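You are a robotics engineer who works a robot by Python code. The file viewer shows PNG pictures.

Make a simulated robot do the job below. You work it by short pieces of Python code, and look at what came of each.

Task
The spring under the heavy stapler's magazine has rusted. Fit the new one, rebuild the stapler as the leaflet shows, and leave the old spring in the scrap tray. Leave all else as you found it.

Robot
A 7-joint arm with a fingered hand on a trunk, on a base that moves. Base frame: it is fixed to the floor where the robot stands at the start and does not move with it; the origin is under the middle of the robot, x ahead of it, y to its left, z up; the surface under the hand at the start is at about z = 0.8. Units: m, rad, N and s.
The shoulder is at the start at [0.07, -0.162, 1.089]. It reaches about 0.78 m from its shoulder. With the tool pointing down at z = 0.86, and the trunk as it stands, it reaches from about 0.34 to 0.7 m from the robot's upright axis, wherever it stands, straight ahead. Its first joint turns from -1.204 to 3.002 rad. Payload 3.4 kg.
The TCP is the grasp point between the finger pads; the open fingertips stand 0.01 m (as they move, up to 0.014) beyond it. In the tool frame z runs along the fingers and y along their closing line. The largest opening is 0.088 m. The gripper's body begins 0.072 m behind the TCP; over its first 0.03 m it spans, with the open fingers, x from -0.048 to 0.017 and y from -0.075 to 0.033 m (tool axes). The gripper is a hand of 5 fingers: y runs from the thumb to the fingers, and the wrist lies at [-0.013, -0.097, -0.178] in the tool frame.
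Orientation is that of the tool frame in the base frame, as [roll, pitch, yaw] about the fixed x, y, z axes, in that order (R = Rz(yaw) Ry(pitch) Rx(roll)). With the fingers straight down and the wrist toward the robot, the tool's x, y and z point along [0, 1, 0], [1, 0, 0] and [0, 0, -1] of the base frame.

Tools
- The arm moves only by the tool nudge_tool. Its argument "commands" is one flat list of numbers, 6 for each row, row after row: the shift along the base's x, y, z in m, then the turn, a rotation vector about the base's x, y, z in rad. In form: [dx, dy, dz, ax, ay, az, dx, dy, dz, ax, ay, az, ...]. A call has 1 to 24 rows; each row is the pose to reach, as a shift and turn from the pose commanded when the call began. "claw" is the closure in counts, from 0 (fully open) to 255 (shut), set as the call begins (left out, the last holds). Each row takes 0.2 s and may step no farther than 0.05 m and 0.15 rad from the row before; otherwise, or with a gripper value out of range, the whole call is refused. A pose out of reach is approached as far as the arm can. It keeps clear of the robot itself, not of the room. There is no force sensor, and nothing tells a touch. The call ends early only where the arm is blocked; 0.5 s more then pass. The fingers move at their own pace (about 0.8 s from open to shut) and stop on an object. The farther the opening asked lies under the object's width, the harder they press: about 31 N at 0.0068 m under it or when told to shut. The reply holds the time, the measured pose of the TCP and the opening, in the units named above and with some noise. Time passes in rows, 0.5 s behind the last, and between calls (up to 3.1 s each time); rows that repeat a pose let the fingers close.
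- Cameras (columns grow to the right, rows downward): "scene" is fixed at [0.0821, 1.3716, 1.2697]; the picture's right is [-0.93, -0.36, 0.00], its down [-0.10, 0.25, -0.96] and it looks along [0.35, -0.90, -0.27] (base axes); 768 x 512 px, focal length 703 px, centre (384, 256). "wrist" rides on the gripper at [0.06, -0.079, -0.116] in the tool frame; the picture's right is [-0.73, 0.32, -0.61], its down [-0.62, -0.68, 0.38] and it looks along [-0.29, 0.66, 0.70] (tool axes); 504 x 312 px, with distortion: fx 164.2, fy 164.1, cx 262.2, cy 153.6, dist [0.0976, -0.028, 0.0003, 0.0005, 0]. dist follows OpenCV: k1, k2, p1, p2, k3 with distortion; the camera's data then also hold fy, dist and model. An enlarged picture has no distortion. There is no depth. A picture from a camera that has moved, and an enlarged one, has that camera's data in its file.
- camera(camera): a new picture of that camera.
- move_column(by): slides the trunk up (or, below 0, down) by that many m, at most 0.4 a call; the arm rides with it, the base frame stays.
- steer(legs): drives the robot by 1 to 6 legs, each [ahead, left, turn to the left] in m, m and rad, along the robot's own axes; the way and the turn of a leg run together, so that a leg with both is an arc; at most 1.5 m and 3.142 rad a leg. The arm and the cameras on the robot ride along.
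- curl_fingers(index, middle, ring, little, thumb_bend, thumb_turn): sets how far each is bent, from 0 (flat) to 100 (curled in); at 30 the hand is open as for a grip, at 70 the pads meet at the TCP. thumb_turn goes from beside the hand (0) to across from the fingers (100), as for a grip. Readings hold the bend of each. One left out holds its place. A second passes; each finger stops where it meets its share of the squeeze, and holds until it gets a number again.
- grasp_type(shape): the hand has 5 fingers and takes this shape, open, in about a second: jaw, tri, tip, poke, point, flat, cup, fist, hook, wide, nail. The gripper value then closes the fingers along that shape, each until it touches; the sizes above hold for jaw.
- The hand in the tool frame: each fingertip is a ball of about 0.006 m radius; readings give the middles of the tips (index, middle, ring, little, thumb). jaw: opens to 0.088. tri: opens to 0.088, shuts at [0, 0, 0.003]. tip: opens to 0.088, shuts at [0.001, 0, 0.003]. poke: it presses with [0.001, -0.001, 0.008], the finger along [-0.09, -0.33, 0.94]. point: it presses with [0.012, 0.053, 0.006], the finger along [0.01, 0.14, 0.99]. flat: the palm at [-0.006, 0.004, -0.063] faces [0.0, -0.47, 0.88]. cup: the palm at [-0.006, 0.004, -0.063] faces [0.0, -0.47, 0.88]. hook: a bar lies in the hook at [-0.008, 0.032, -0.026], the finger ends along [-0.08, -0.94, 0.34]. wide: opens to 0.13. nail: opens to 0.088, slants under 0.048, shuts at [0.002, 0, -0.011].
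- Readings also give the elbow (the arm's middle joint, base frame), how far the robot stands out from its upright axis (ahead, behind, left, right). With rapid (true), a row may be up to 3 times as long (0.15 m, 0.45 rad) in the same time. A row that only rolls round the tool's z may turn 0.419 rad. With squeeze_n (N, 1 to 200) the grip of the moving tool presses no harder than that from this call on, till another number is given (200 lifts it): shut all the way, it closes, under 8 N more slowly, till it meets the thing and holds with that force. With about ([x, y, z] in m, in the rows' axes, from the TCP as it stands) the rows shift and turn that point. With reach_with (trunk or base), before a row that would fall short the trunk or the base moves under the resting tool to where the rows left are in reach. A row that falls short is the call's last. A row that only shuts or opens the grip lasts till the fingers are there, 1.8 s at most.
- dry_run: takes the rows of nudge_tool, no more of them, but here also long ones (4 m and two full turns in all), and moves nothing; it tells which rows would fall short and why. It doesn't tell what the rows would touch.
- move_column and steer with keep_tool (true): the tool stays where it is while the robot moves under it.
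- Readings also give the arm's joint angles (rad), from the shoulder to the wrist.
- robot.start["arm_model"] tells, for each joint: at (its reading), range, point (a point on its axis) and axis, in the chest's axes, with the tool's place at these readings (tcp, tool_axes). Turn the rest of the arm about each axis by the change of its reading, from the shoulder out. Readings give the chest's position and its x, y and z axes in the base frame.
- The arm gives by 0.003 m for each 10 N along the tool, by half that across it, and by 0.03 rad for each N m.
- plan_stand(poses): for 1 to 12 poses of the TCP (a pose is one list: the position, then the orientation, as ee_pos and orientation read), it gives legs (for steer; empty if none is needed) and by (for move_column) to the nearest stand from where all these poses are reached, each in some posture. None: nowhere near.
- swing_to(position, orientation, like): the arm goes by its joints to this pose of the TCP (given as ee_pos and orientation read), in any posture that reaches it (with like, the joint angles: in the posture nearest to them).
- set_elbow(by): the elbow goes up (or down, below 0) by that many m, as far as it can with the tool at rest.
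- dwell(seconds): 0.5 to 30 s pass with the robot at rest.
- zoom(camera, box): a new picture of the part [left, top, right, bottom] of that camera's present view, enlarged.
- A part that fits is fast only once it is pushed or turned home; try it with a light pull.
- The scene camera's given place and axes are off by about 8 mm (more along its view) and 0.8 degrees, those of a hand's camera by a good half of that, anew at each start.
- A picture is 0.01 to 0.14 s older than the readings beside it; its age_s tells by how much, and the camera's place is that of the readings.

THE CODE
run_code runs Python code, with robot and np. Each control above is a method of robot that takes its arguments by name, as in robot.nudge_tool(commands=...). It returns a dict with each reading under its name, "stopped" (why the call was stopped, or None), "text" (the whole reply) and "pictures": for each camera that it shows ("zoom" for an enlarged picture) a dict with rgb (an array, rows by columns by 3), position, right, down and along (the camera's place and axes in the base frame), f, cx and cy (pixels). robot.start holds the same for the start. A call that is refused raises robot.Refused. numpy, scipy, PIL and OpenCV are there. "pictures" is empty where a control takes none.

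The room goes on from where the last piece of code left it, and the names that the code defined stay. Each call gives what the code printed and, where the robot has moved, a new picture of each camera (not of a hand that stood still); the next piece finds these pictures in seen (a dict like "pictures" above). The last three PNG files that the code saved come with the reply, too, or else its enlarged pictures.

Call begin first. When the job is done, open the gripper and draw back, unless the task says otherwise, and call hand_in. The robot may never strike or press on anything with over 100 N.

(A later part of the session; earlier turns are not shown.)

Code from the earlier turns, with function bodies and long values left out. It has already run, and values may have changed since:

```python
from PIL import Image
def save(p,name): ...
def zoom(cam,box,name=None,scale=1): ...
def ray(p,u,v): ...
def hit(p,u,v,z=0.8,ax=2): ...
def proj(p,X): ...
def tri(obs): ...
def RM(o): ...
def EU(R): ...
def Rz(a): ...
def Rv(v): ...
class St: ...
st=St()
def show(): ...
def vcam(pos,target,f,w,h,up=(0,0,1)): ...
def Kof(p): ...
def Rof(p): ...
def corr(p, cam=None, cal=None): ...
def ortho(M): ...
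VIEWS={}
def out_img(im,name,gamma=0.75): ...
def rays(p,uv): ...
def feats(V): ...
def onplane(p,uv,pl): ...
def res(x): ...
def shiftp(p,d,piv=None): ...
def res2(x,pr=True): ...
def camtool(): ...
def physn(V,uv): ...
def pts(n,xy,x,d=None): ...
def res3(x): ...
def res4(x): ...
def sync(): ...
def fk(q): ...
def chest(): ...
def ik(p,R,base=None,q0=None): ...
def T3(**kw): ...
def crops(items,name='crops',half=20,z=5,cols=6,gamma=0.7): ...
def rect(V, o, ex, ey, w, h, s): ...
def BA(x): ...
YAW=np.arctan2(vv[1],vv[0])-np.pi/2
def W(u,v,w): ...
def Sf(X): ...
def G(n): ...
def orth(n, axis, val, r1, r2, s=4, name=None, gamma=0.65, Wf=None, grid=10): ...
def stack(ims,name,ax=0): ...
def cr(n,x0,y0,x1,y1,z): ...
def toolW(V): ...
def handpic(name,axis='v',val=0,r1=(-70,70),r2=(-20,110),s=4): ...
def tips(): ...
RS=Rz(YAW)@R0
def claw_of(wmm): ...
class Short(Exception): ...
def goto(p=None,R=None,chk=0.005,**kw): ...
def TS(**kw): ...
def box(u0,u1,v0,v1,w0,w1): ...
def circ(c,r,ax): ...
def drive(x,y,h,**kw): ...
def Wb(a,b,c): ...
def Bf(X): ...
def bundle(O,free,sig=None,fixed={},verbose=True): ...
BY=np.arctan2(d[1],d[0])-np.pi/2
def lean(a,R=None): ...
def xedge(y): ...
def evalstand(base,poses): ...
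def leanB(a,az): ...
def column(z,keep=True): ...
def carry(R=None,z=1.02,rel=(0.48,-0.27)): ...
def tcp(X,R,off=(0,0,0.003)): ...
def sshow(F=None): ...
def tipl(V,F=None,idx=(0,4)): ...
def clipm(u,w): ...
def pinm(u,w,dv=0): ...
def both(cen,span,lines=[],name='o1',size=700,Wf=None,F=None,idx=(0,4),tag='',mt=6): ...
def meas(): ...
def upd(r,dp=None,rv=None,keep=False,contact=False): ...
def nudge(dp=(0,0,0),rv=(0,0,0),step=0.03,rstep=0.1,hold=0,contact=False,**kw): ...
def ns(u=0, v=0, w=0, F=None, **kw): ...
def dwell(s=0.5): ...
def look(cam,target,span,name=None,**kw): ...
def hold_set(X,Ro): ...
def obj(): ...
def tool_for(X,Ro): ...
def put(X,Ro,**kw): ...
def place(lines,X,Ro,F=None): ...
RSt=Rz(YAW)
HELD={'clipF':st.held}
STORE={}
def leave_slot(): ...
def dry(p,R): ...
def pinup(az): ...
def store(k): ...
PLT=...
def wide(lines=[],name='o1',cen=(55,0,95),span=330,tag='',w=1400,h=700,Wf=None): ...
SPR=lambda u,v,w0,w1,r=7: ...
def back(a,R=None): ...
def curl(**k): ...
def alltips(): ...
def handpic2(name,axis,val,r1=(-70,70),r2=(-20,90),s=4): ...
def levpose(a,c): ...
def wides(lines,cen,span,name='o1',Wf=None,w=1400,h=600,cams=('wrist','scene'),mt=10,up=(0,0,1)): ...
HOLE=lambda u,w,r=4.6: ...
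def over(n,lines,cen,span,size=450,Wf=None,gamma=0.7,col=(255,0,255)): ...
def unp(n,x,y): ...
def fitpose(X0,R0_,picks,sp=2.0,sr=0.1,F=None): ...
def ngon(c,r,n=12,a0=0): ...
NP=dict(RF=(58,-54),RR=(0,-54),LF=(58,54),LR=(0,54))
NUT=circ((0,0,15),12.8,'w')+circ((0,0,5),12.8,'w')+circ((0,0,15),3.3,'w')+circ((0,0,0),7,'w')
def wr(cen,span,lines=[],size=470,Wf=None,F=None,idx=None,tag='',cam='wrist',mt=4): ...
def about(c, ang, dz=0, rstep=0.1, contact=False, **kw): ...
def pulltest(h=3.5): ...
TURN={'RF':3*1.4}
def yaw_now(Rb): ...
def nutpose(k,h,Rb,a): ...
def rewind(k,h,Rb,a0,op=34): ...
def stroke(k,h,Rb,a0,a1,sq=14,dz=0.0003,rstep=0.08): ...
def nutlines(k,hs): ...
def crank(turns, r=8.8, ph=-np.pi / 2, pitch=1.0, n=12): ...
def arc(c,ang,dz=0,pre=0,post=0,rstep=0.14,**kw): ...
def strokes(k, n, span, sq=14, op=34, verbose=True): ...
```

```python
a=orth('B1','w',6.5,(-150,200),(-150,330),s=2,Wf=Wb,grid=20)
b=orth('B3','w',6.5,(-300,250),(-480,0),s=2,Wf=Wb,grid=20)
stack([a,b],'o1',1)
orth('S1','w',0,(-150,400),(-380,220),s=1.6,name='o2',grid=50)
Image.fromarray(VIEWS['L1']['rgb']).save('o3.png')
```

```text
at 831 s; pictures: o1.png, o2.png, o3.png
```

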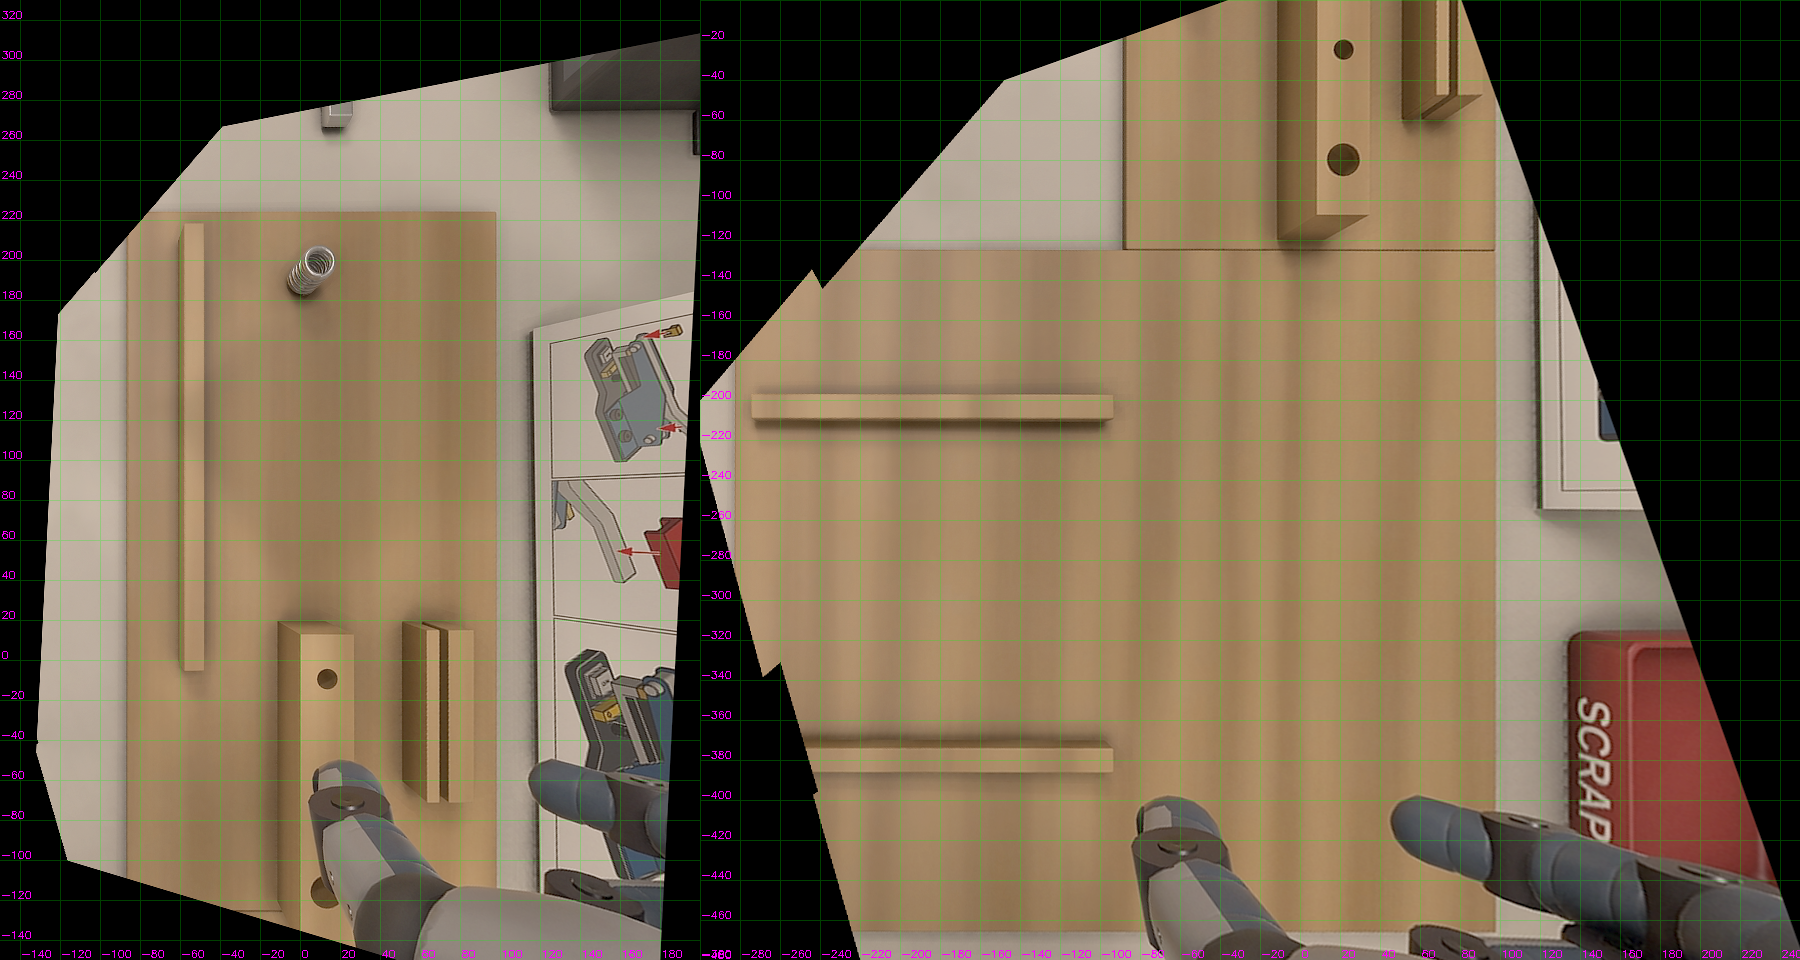

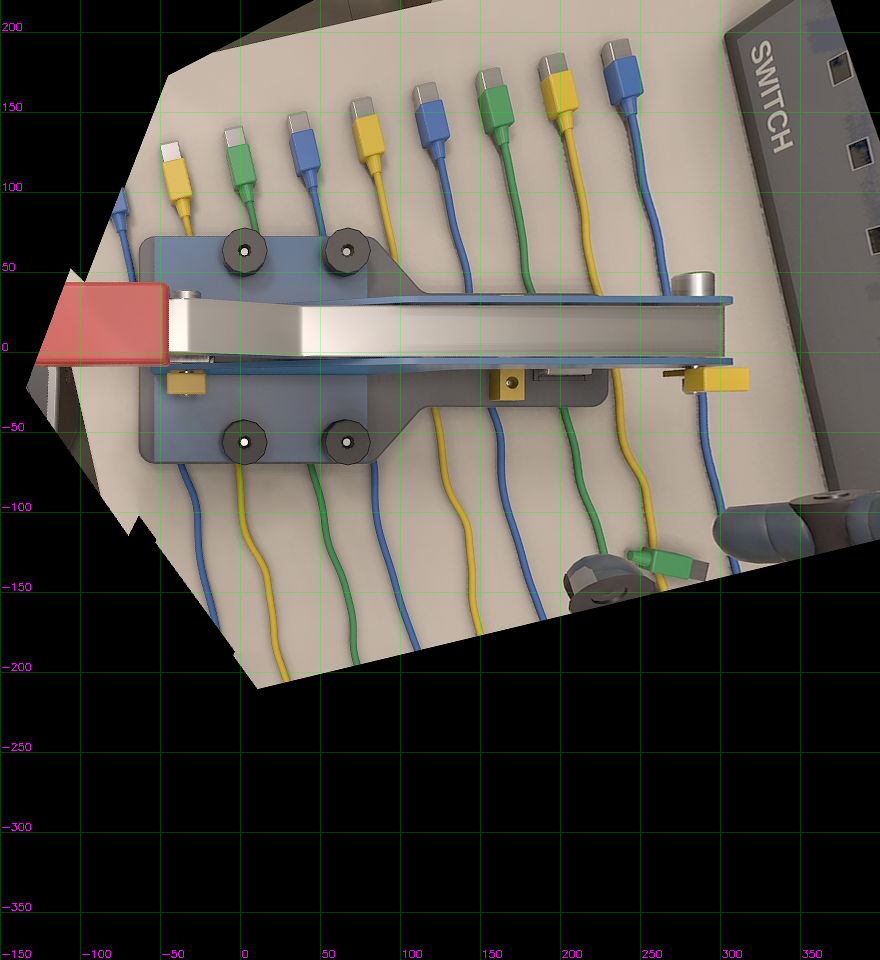

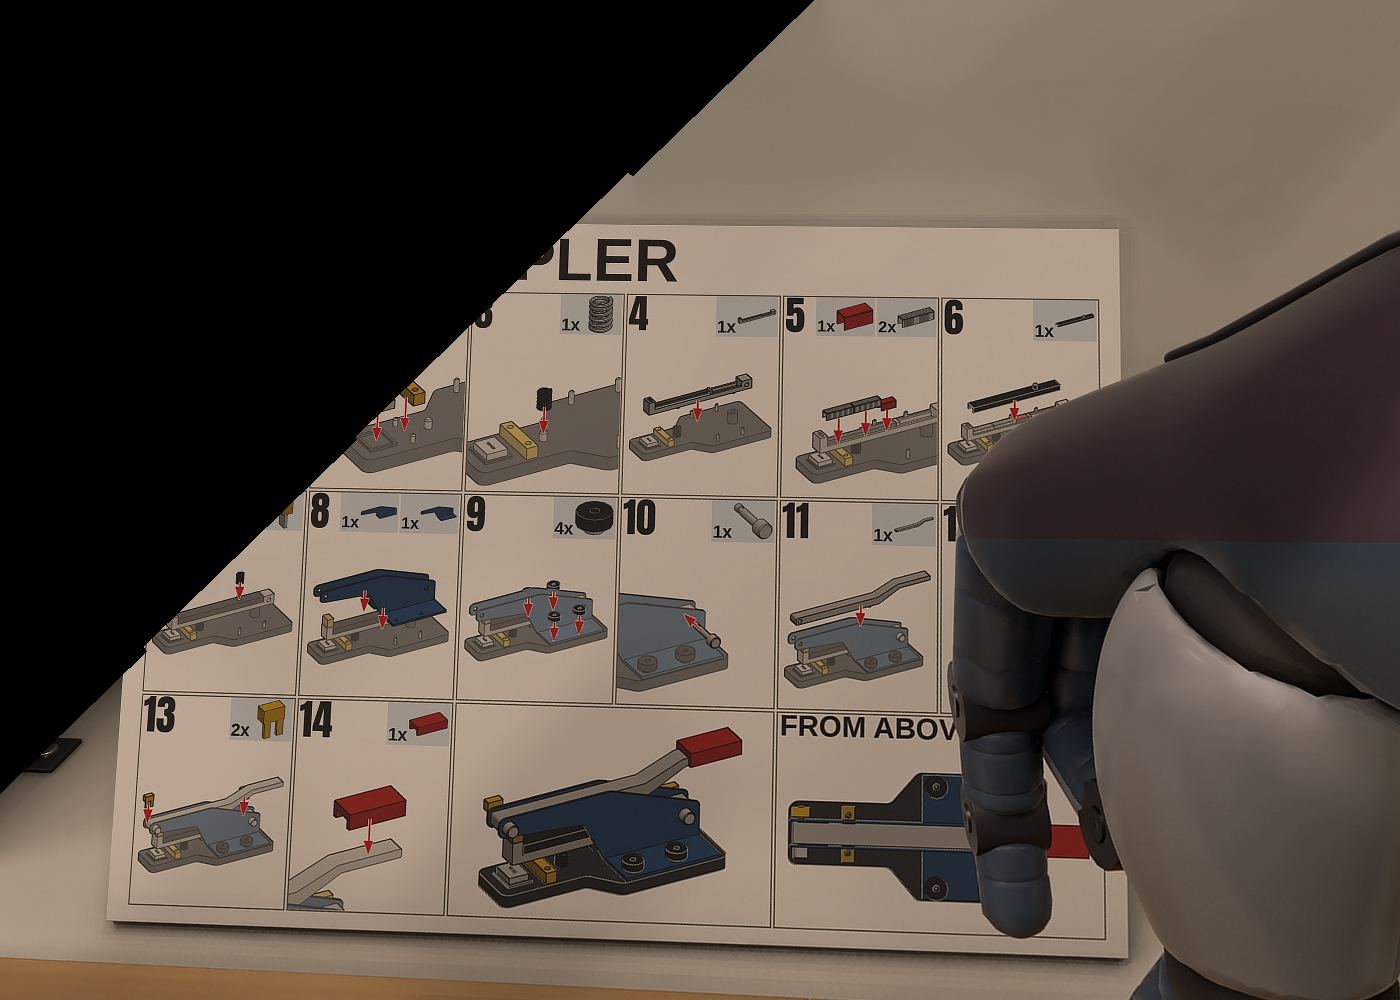

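```python
print([np.round(l[0],1) for l in NUT], NP)
def nutlines(X,Ro=None,F=None): return place(NUT+circ((0,0,15),3.6,'w'),X,RSt if Ro is None else Ro,F)
Xn=W(58,-54,40.75)
stud=circ((58,-54,35),2.6,'w')+circ((58,-54,23),2.6,'w')
im1=wr((58,-54,45),55,nutlines(Xn)+stud,size=800,mt=6,tag='_nRF')
im2=wr((0,-54,30),55,nutlines(W(0,-54,23)),size=800,mt=6,tag='_nRR')
stack([im1,im2],'o1',1)
print(xedge(0.1),xedge(0.3),xedge(-0.2))
```

```text
[array([12.8,  0. , 15. ]), array([12.8,  0. ,  5. ]), array([ 3.3,  0. , 15. ]), array([7., 0., 0.])] {'RF': (58, -54), 'RR': (0, -54), 'LF': (58, 54), 'LR': (0, 54)}
0.369824 0.395244 0.331694
at 831 s; pictures: o1.png
```

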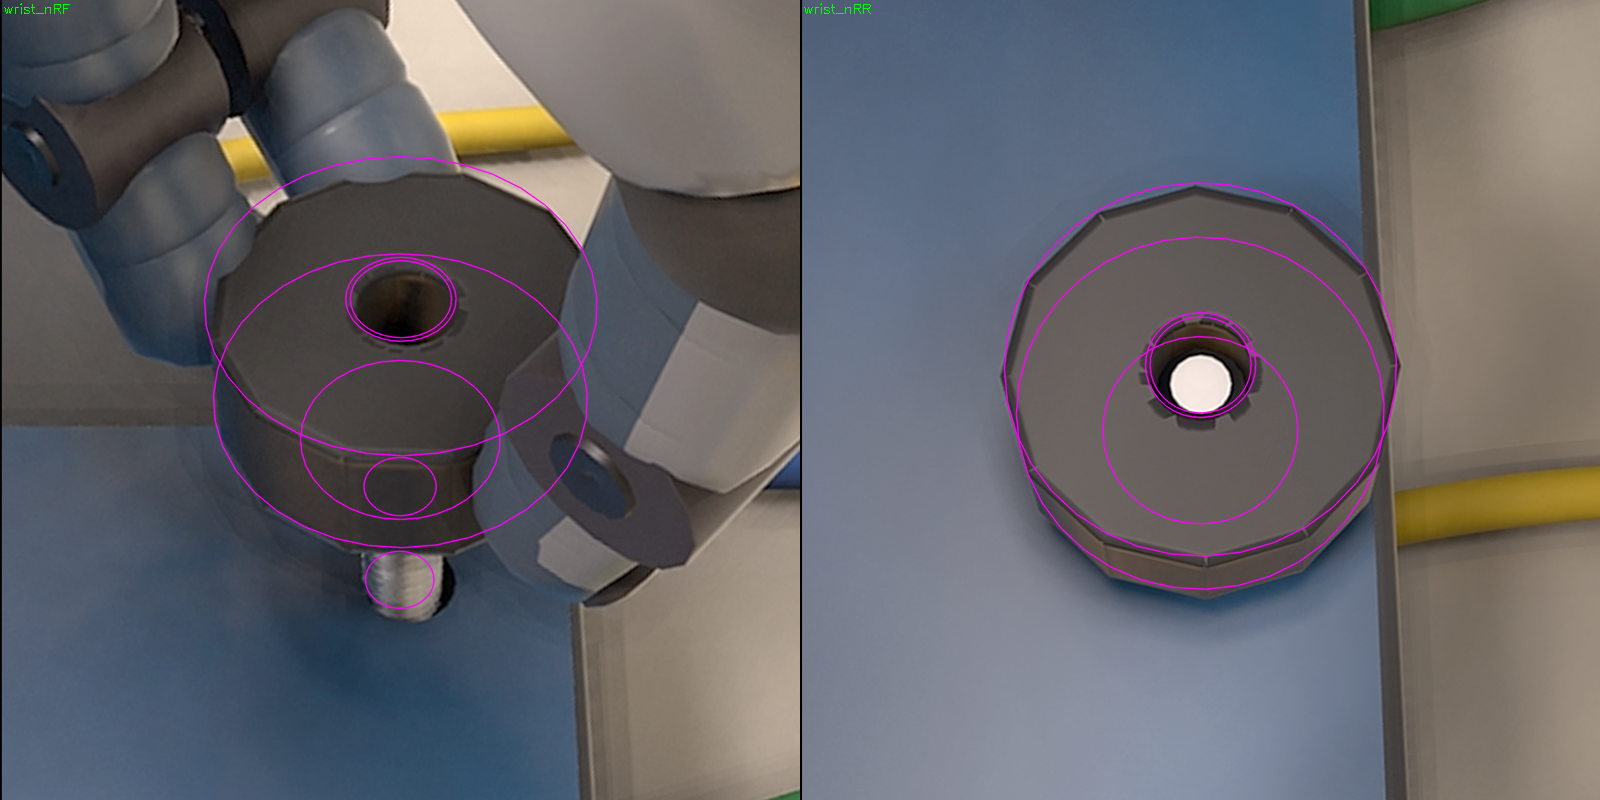

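```python
hold_set(W(58,-54,40.4),RSt); HELD['nRF']=st.held; print(st.held[0]*1000)
ns(0,-10,40,step=0.015); ns(0,-30,70,step=0.03)
NPK=dict(RF=(62,135),RR=(62,75),LF=(8,135),LR=(8,75))
for S in [(0.075,0.16,-0.135,1.27),(0.075,0.10,-0.135,1.27),(0.075,0.2,-0.2,1.25)]:
    print(S,[evalstand(S,[tool_for(Wb(*NPK[k],c),RSt) for c in (6.5,100)]) for k in NPK])
print(st.q)
```

```text
[-0.5315 -0.4735 13.5113]
(0.075, 0.16, -0.135, 1.27) [[-1.17, 0.44], [-1.68, 0.36], [0.55, 0.66], [0.48, 0.69]]
(0.075, 0.1, -0.135, 1.27) [[-0.53, 0.52], [-0.5, 0.53], [0.62, 0.62], [0.62, 0.66]]
(0.075, 0.2, -0.2, 1.25) [[-1.88, 0.27], [-2.69, 0.05], [0.47, 0.65], [0.34, 0.67]]
[ 1.637  1.11  -2.197  1.958  0.84  -0.485  0.796]
at 834 s; pictures: scene, wrist
```

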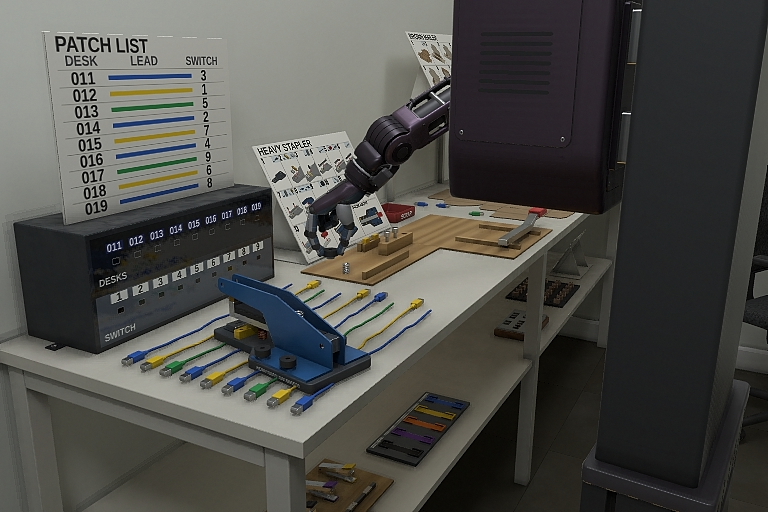

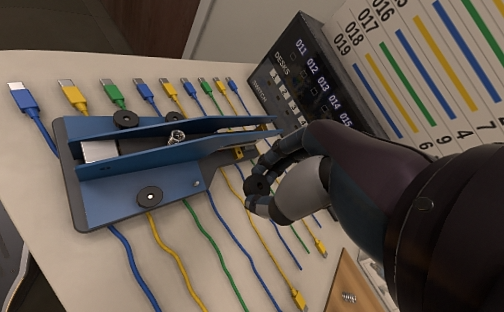

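```python
NPK=dict(RF=(52,130),RR=(52,72),LF=(-5,130),LR=(-5,72))
Rn=Rz(0.65)@RS
for S in [(0.075,0.10,-0.135,1.22),(0.075,0.10,-0.135,1.18),(0.07,0.05,-0.135,1.2)]:
    print(S,[evalstand(S,[tool_for(Wb(*NPK[k],c),Ro) for c in (6.5,130) for Ro in (RSt,Rz(-0.45)@RSt)]) for k in NPK])
```

```text
(0.075, 0.1, -0.135, 1.22) [[0.45, 0.55, 0.57, 0.44], [0.45, 0.59, 0.59, 0.47], [0.67, 0.47, 0.53, 0.38], [0.72, 0.52, 0.56, 0.41]]
(0.075, 0.1, -0.135, 1.18) [[0.61, 0.52, 0.54, 0.42], [0.61, 0.56, 0.55, 0.44], [0.61, 0.43, 0.51, 0.37], [0.66, 0.48, 0.53, 0.39]]
(0.07, 0.05, -0.135, 1.2) [[0.5, 0.52, 0.54, 0.41], [0.56, 0.55, 0.56, 0.43], [0.6, 0.41, 0.5, 0.36], [0.64, 0.45, 0.52, 0.37]]
at 834 s; pictures: none, as the robot has not moved
```

```python
NST=(0.075,0.10,-0.135,1.21)
carry(z=1.0)
drive(*NST[:3]); column(NST[3])
put(Wb(*NPK['RF'],90),RSt); put(Wb(*NPK['RF'],20),RSt,step=0.02)
show(); X,Ro=obj()
both((*NPK['RF'],20),130,nutlines(X,Ro,Bf)+circ((*NPK['RF'],6.5),7,'w'),Wf=Wb,F=Bf,idx=None)
```

```text
t 844.3 p [ 0.7147 -0.0683  0.8324] rpy [3.138, 0.003, 1.864] w 0.0156 q [ 1.332  0.312 -1.939  0.874  1.463 -0.452  0.311] base [0.076, 0.097, -0.139] chest z 1.2105
at 844 s; pictures: scene, wrist, o1.png
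```

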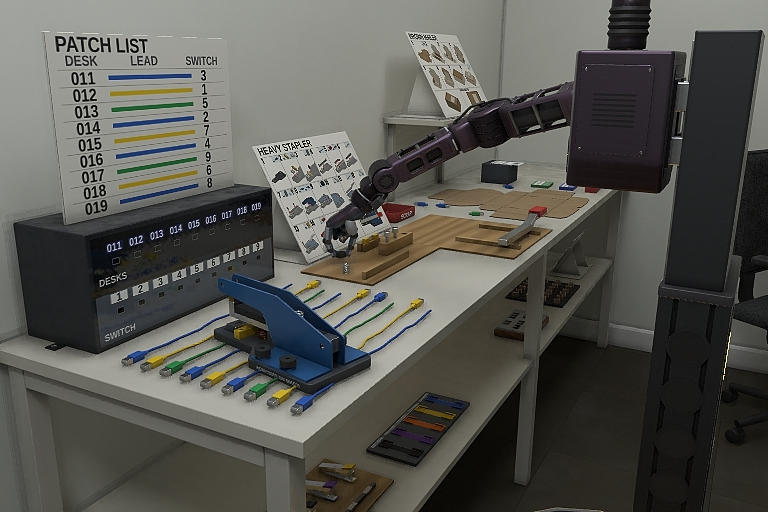

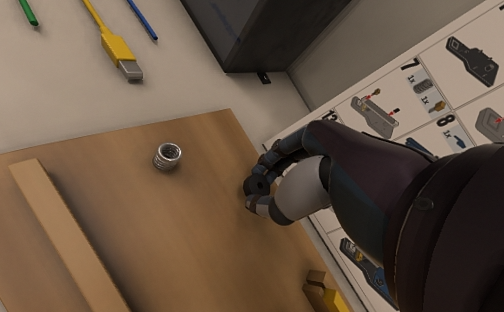

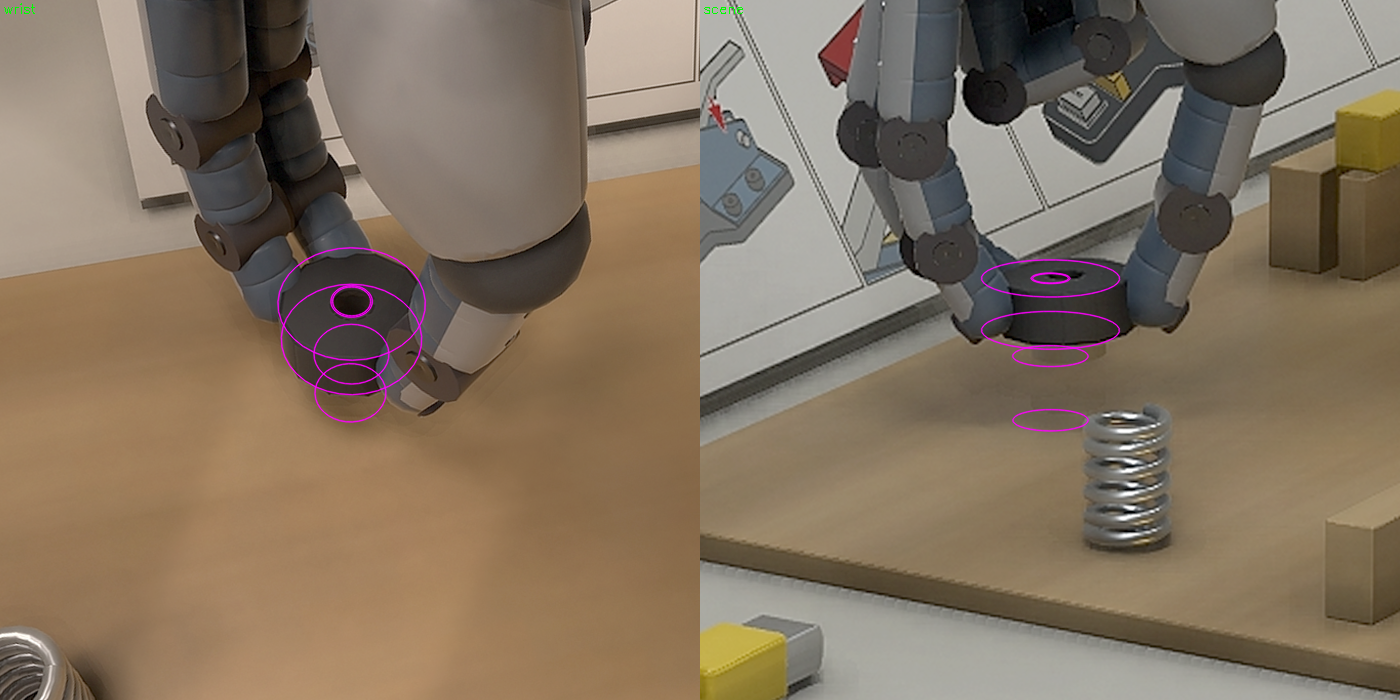

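```python
put(Wb(*NPK['RF'],10),RSt,step=0.005)
for i in range(6):
    ns(0,0,-1,contact=True); print(Bf(obj()[0]).round(1),np.round(st.dev@RSt*1000,1),(st.devr*1000).round(1),st.w)
    if Bf(obj()[0])[2]<5.6: break
both((*NPK['RF'],14),60,nutlines(*obj(),Bf),Wf=Wb,F=Bf,idx=None)
```

```text
[ 52.  130.    9.1] [-0.3  0.1  1.2] [-0.4 -2.3  2.9] 0.0156
[ 52.  130.    8.1] [0.  0.2 1.2] [-0.9 -1.5  0.7] 0.0154
[ 52.  130.    7.1] [ 0.1 -0.6  1.2] [-1.4 -1.7  1.6] 0.015
[ 52.  130.    6.1] [-0.4  0.5  0.4] [-0.1 -1.7  1.3] 0.0149
[ 52.  130.    5.1] [-0.4 -0.2  1.3] [ 1.2 -4.   3.2] 0.0156
at 849 s; pictures: scene, wrist, o1.png
```

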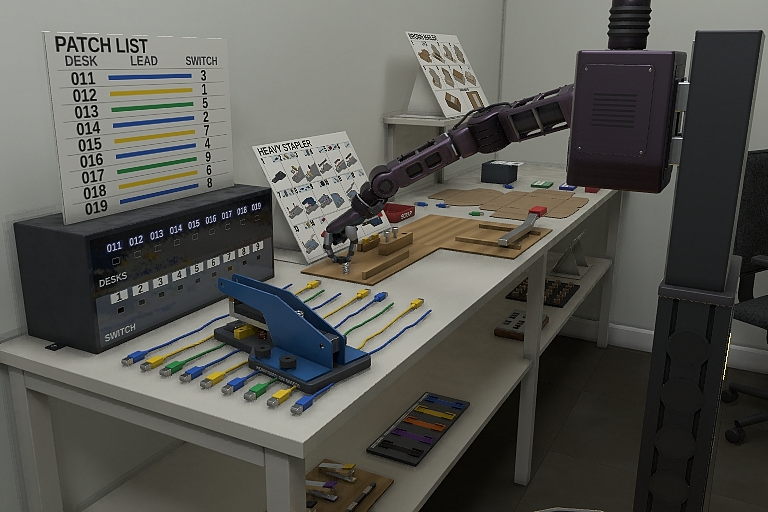

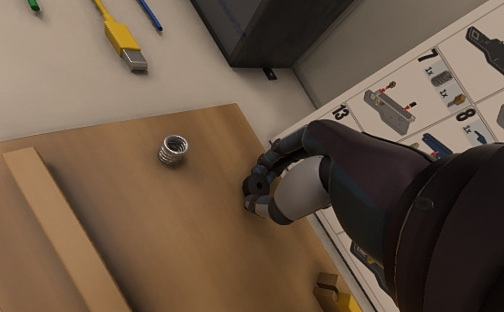

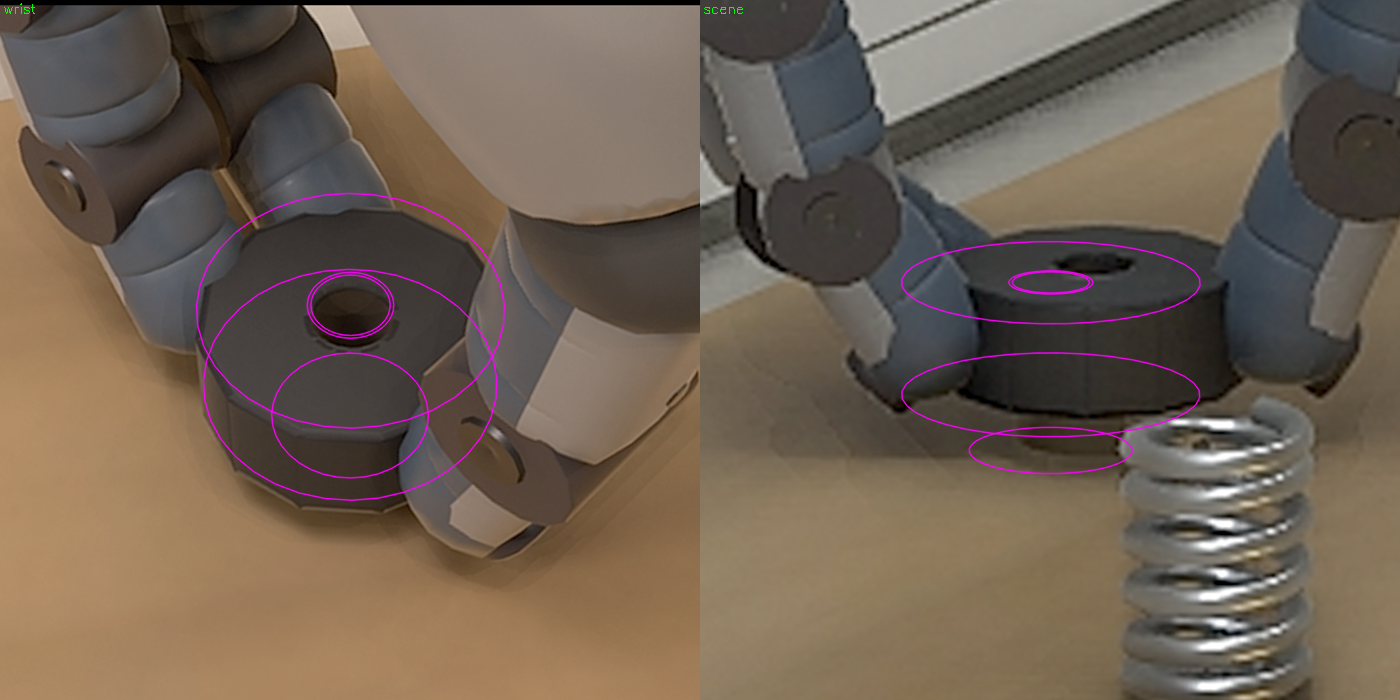

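```python
ns(0,0,-0.5,contact=True); print(np.round(st.dev@RSt*1000,1))
store('nRF'); STORE['nRF']['held']=st.held
nudge(claw=claw_of(34),hold=3)
im=wr((*NPK['RF'],14),60,nutlines(Wb(*NPK['RF'],6),None,Bf),Wf=Wb,size=700,mt=6,tag='_nRFst')
ns(0,0,25,step=0.008)
im2=wr((*NPK['RF'],14),60,nutlines(Wb(*NPK['RF'],6),None,Bf),Wf=Wb,size=700,mt=6)
stack([im,im2],'o1',1)
```

```text
[-0.3 -0.2  1.4]
at 852 s; pictures: scene, wrist, o1.png
```

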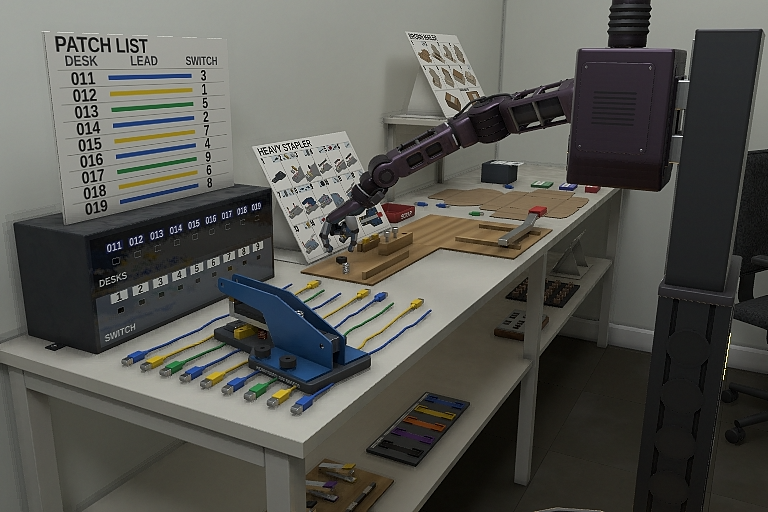

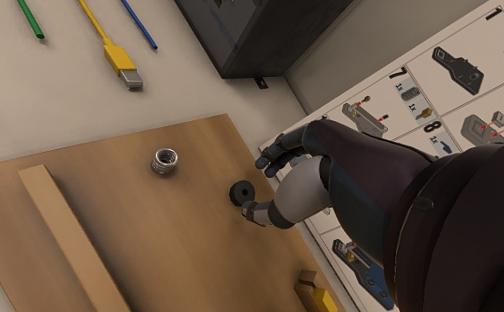

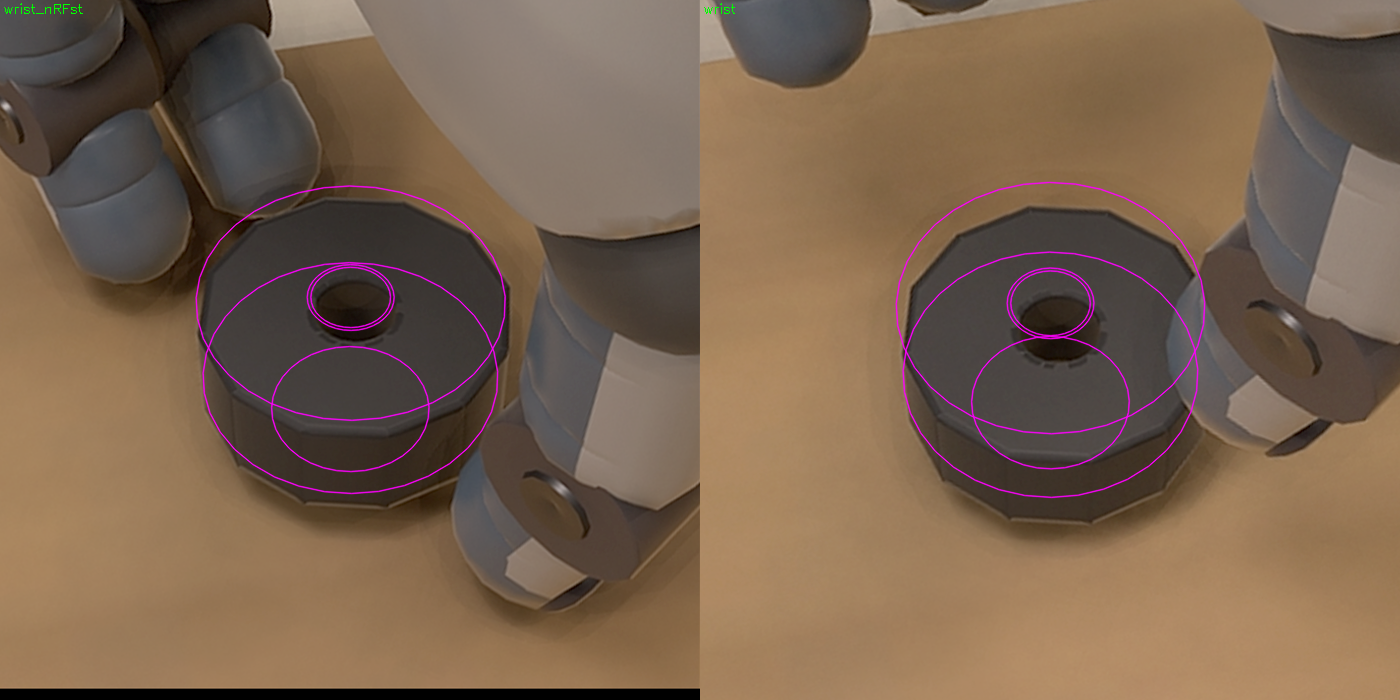

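```python
for S in [(0.13,0.657,-0.203,1.29),(0.10,0.68,-0.203,1.29),(0.08,0.68,-0.2,1.29),(0.10,0.72,-0.25,1.29)]:
    print(S,evalstand(S,[nutpose('RR',35,RS,a) for a in (-0.9,-0.78,-0.4,0,0.4,0.65,0.8)]))
ns(0,0,90,step=0.03); carry(RS,z=1.0); column(1.29)
drive(0.09,0.68,-0.2)
p,R=nutpose('RR',130,RS,-0.78); goto(p,R)
p,R=nutpose('RR',55,RS,-0.78); goto(p,R,step=0.02)
show(); both((0,-54,45),130,nutlines(W(0,-54,23)))
```

```text
(0.13, 0.657, -0.203, 1.29) [0.07, 0.09, 0.15, 0.26, 0.59, 0.65, 0.69]
(0.1, 0.68, -0.203, 1.29) [0.09, 0.11, 0.13, 0.36, 0.66, 0.78, 0.83]
(0.08, 0.68, -0.2, 1.29) [0.1, 0.12, 0.17, 0.38, 0.67, 0.83, 0.89]
(0.1, 0.72, -0.25, 1.29) [0.12, 0.14, 0.21, 0.46, 0.75, 0.89, 0.94]
t 865.1 p [0.506  0.4078 0.858 ] rpy [-3.141, -0.003, 0.438] w 0.034 q [ 1.435  0.473 -2.34   1.744  0.784 -1.323  2.625] base [0.0837, 0.6813, -0.201] chest z 1.2848
at 865 s; pictures: scene, wrist, o1.png
```

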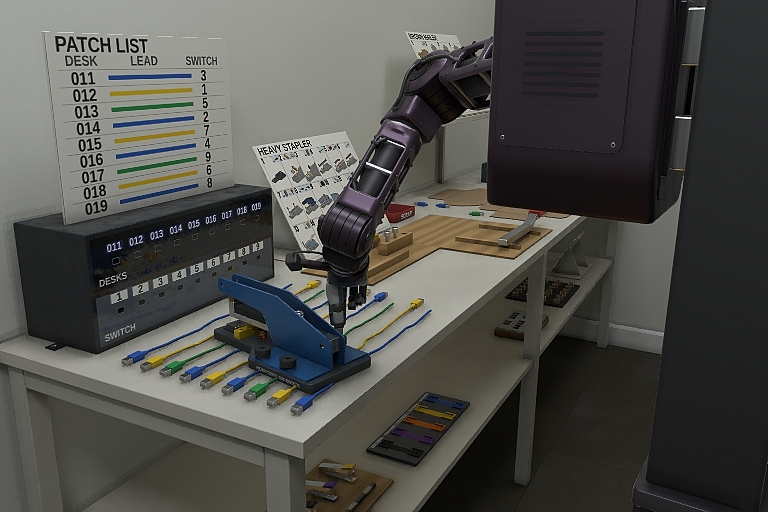

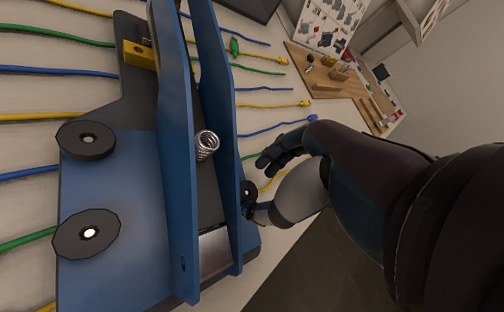

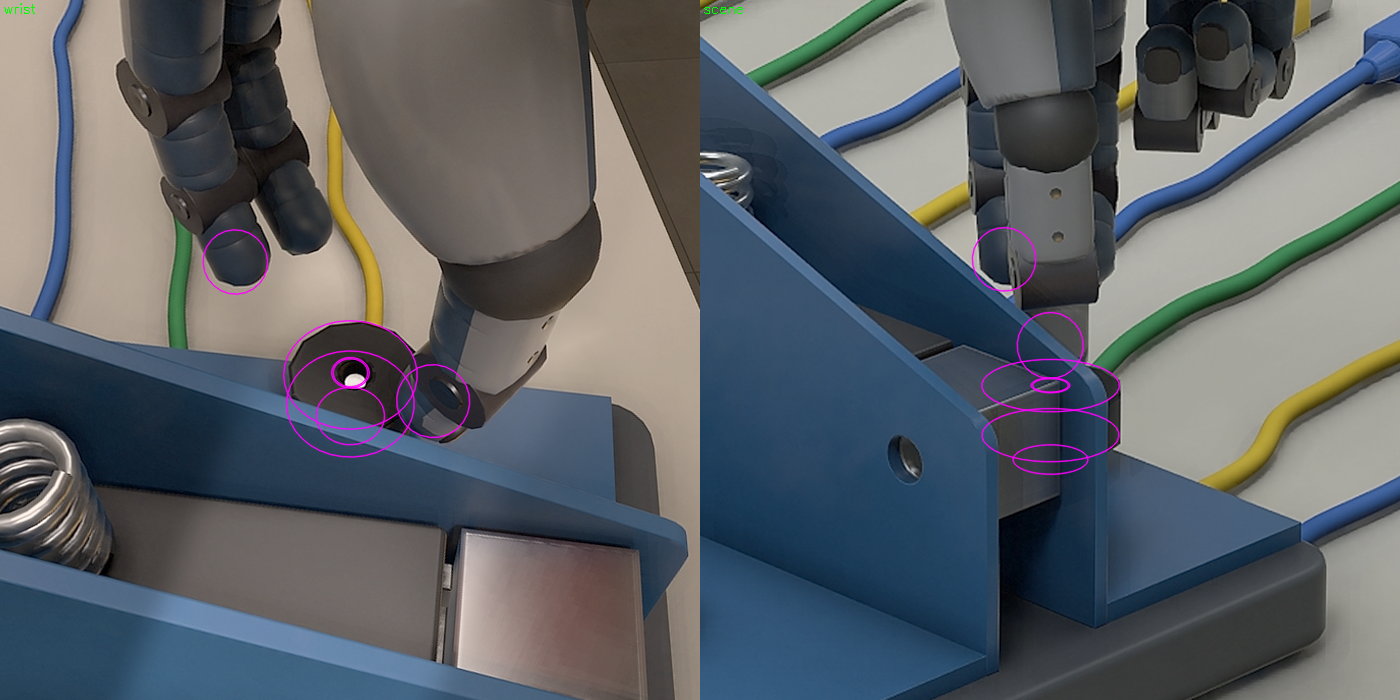

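```python
import time
p,R=nutpose('RR',33,RS,-0.78); goto(p,R,step=0.006)
t0=time.time(); TURN['RR']=0
ok=strokes('RR',6,1.43); print(ok,time.time()-t0)
both((0,-54,36),90,nutlines(W(0,-54,23+TURN['RR']/2/np.pi)))
```

```text
RR turns 1.37 [[0.3, 0.4, 0.3, 5.1, 17.3], [1.1, 0.4, 0.2, 8.8, 15.6], [-0.3, 0.0, 0.2, 6.9, 18.0], [0.9, 1.1, 0.4, 8.7, 16.8], [1.1, 0.4, -0.2, 6.7, 14.0], [0.7, 0.0, -0.3, 2.9, 18.2]]
True 51.031150102615356
at 911 s; pictures: scene, wrist, o1.png
```

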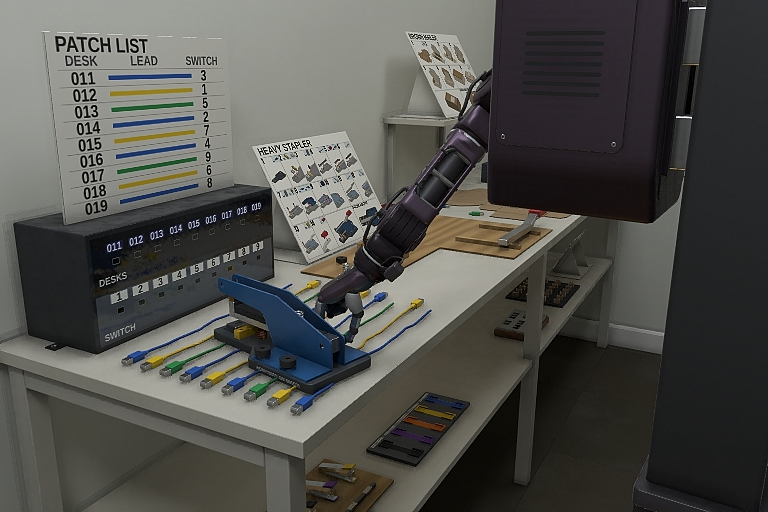

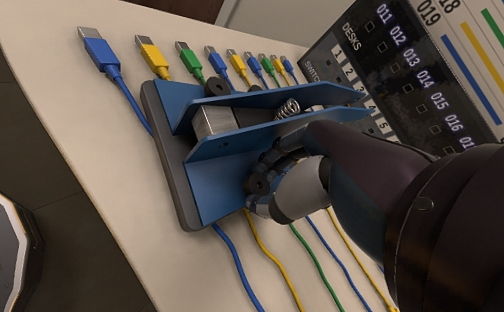

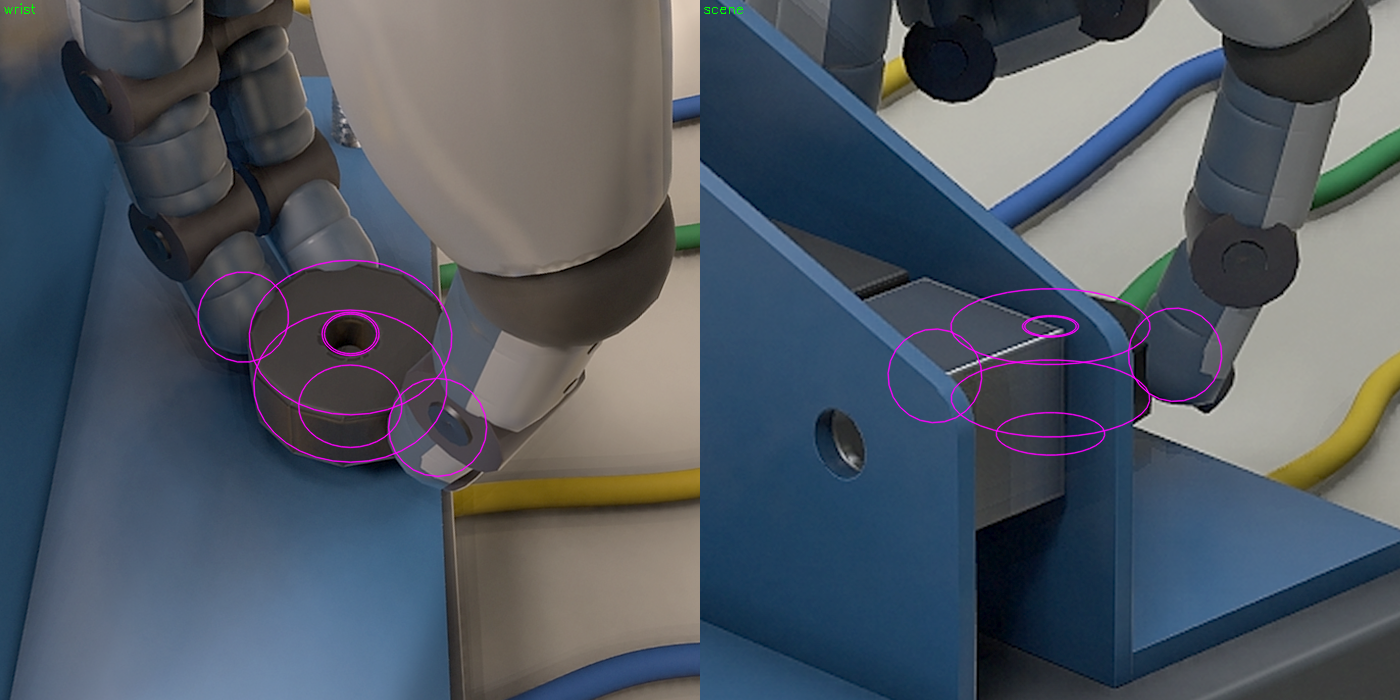

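```python
def unscrew(k,n,Rb,a0,span,op=34,**kw):
    rewind(k,33+TURN[k]/2/np.pi,Rb,a0,op); return strokes(k,n,span,op=op,**kw)
t0=time.time(); print(unscrew('RR',6,RS,-0.78,1.43), time.time()-t0)
```

```text
RR turns 2.73 [[0.2, -0.2, -0.4, 1.7, 18.6], [-0.4, 0.5, -0.2, 5.1, 17.0], [-0.1, 1.7, 0.7, 4.2, 16.1], [0.7, 0.4, 0.1, 6.4, 16.6], [1.1, 0.3, -0.2, 2.0, 17.0], [0.6, 0.3, -0.1, 3.4, 18.7]]
True 55.062498331069946
at 962 s; pictures: scene, wrist
```

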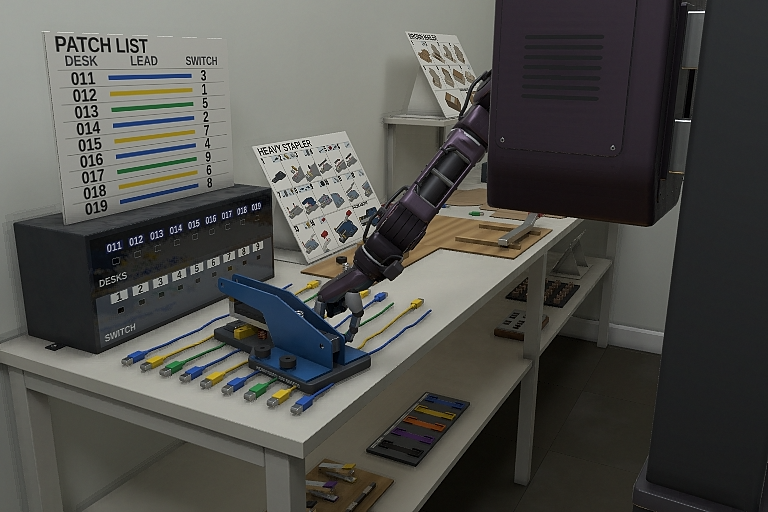

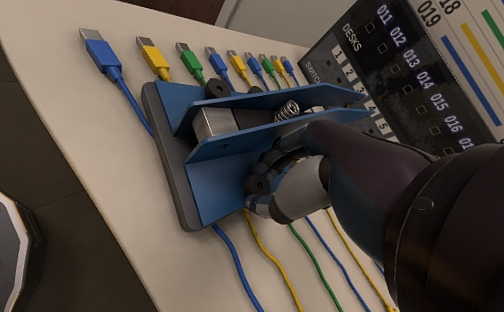

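```python
if st.w>0.011 and np.linalg.norm(st.dev)<0.003:
    ok=unscrew('RR',6,RS,-0.78,1.43); print(ok)
    print('pull',pulltest(3),st.w)
    both((0,-54,38),90,nutlines(W(0,-54,23+3+TURN['RR']/2/np.pi)))
```

```text
RR turns 4.1 [[-0.5, 1.6, -0.0, 4.9, 17.1], [-0.5, 0.8, -0.0, 2.9, 17.1], [0.4, -0.2, 0.4, 8.4, 17.6], [0.0, 1.1, 0.1, 0.9, 16.6], [0.4, -0.3, 0.3, 2.5, 15.7], [-0.9, 1.2, 0.1, 0.0, 17.6]]
True
pull -2.253299438550793 0.0175
at 1011 s; pictures: scene, wrist, o1.png
```

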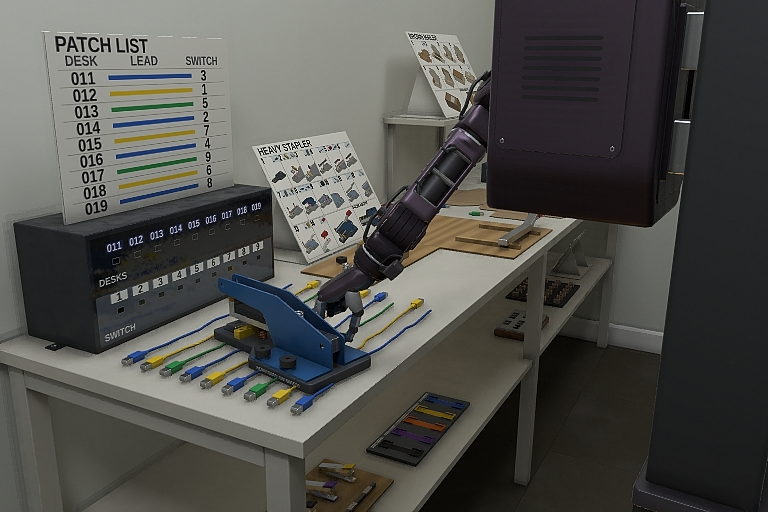

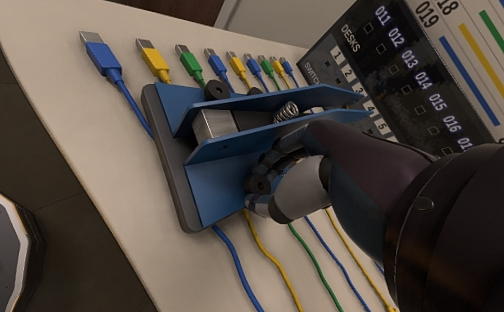

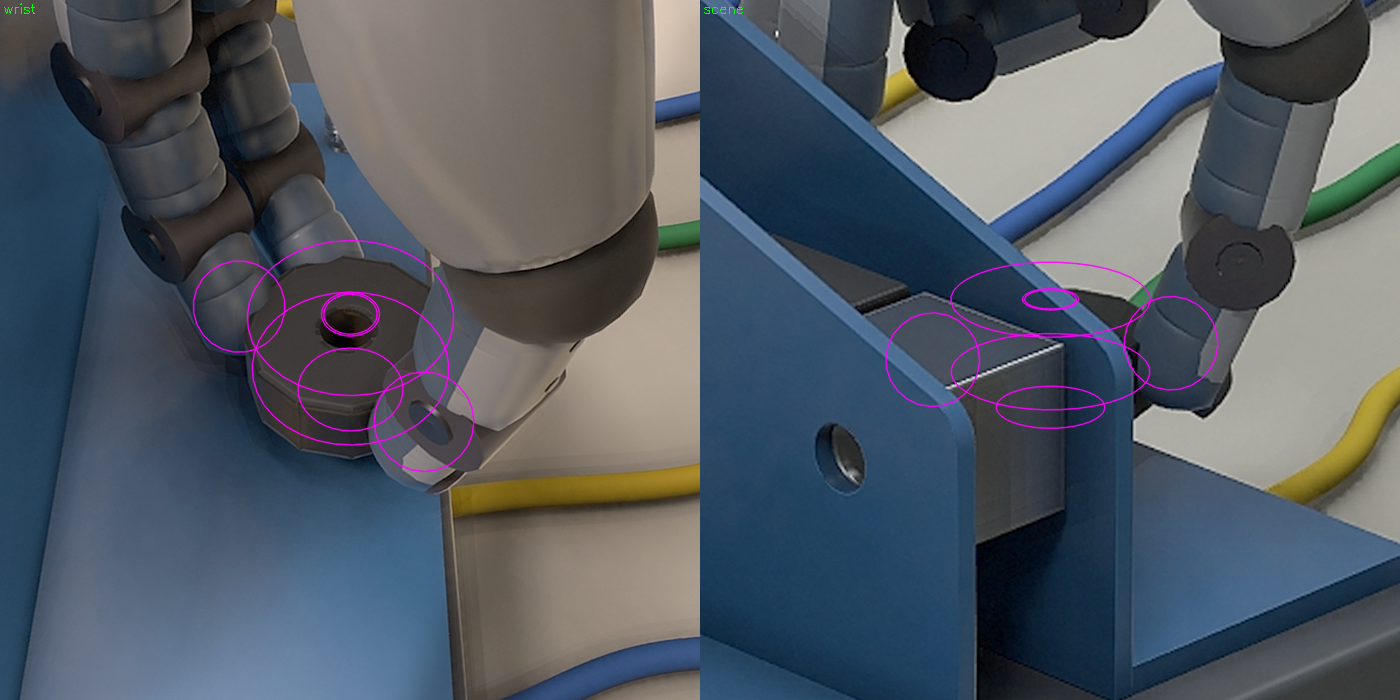

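```python
ns(0,0,-3,contact=True)
def finish(k,Rb,a0,span,nmax=3,op=34):
    for i in range(nmax):
        if not unscrew(k,1,Rb,a0,span,op): return False
        d0=st.dev[2]*1000; d=pulltest(3); print('pull',round(d0,1),round(d,1),st.w)
        if d-d0>-1.2: return True
        ns(0,0,-3,contact=True)
    return False
fr=finish('RR',RS,-0.78,1.43); print(fr)
both((0,-54,38),90,nutlines(W(0,-54,23+3+TURN['RR']/2/np.pi)))
```

```text
RR turns 4.32 [[-0.7, 1.3, -0.2, -0.4, 18.3]]
pull -0.2 -0.0 0.017
True
at 1022 s; pictures: scene, wrist, o1.png
```

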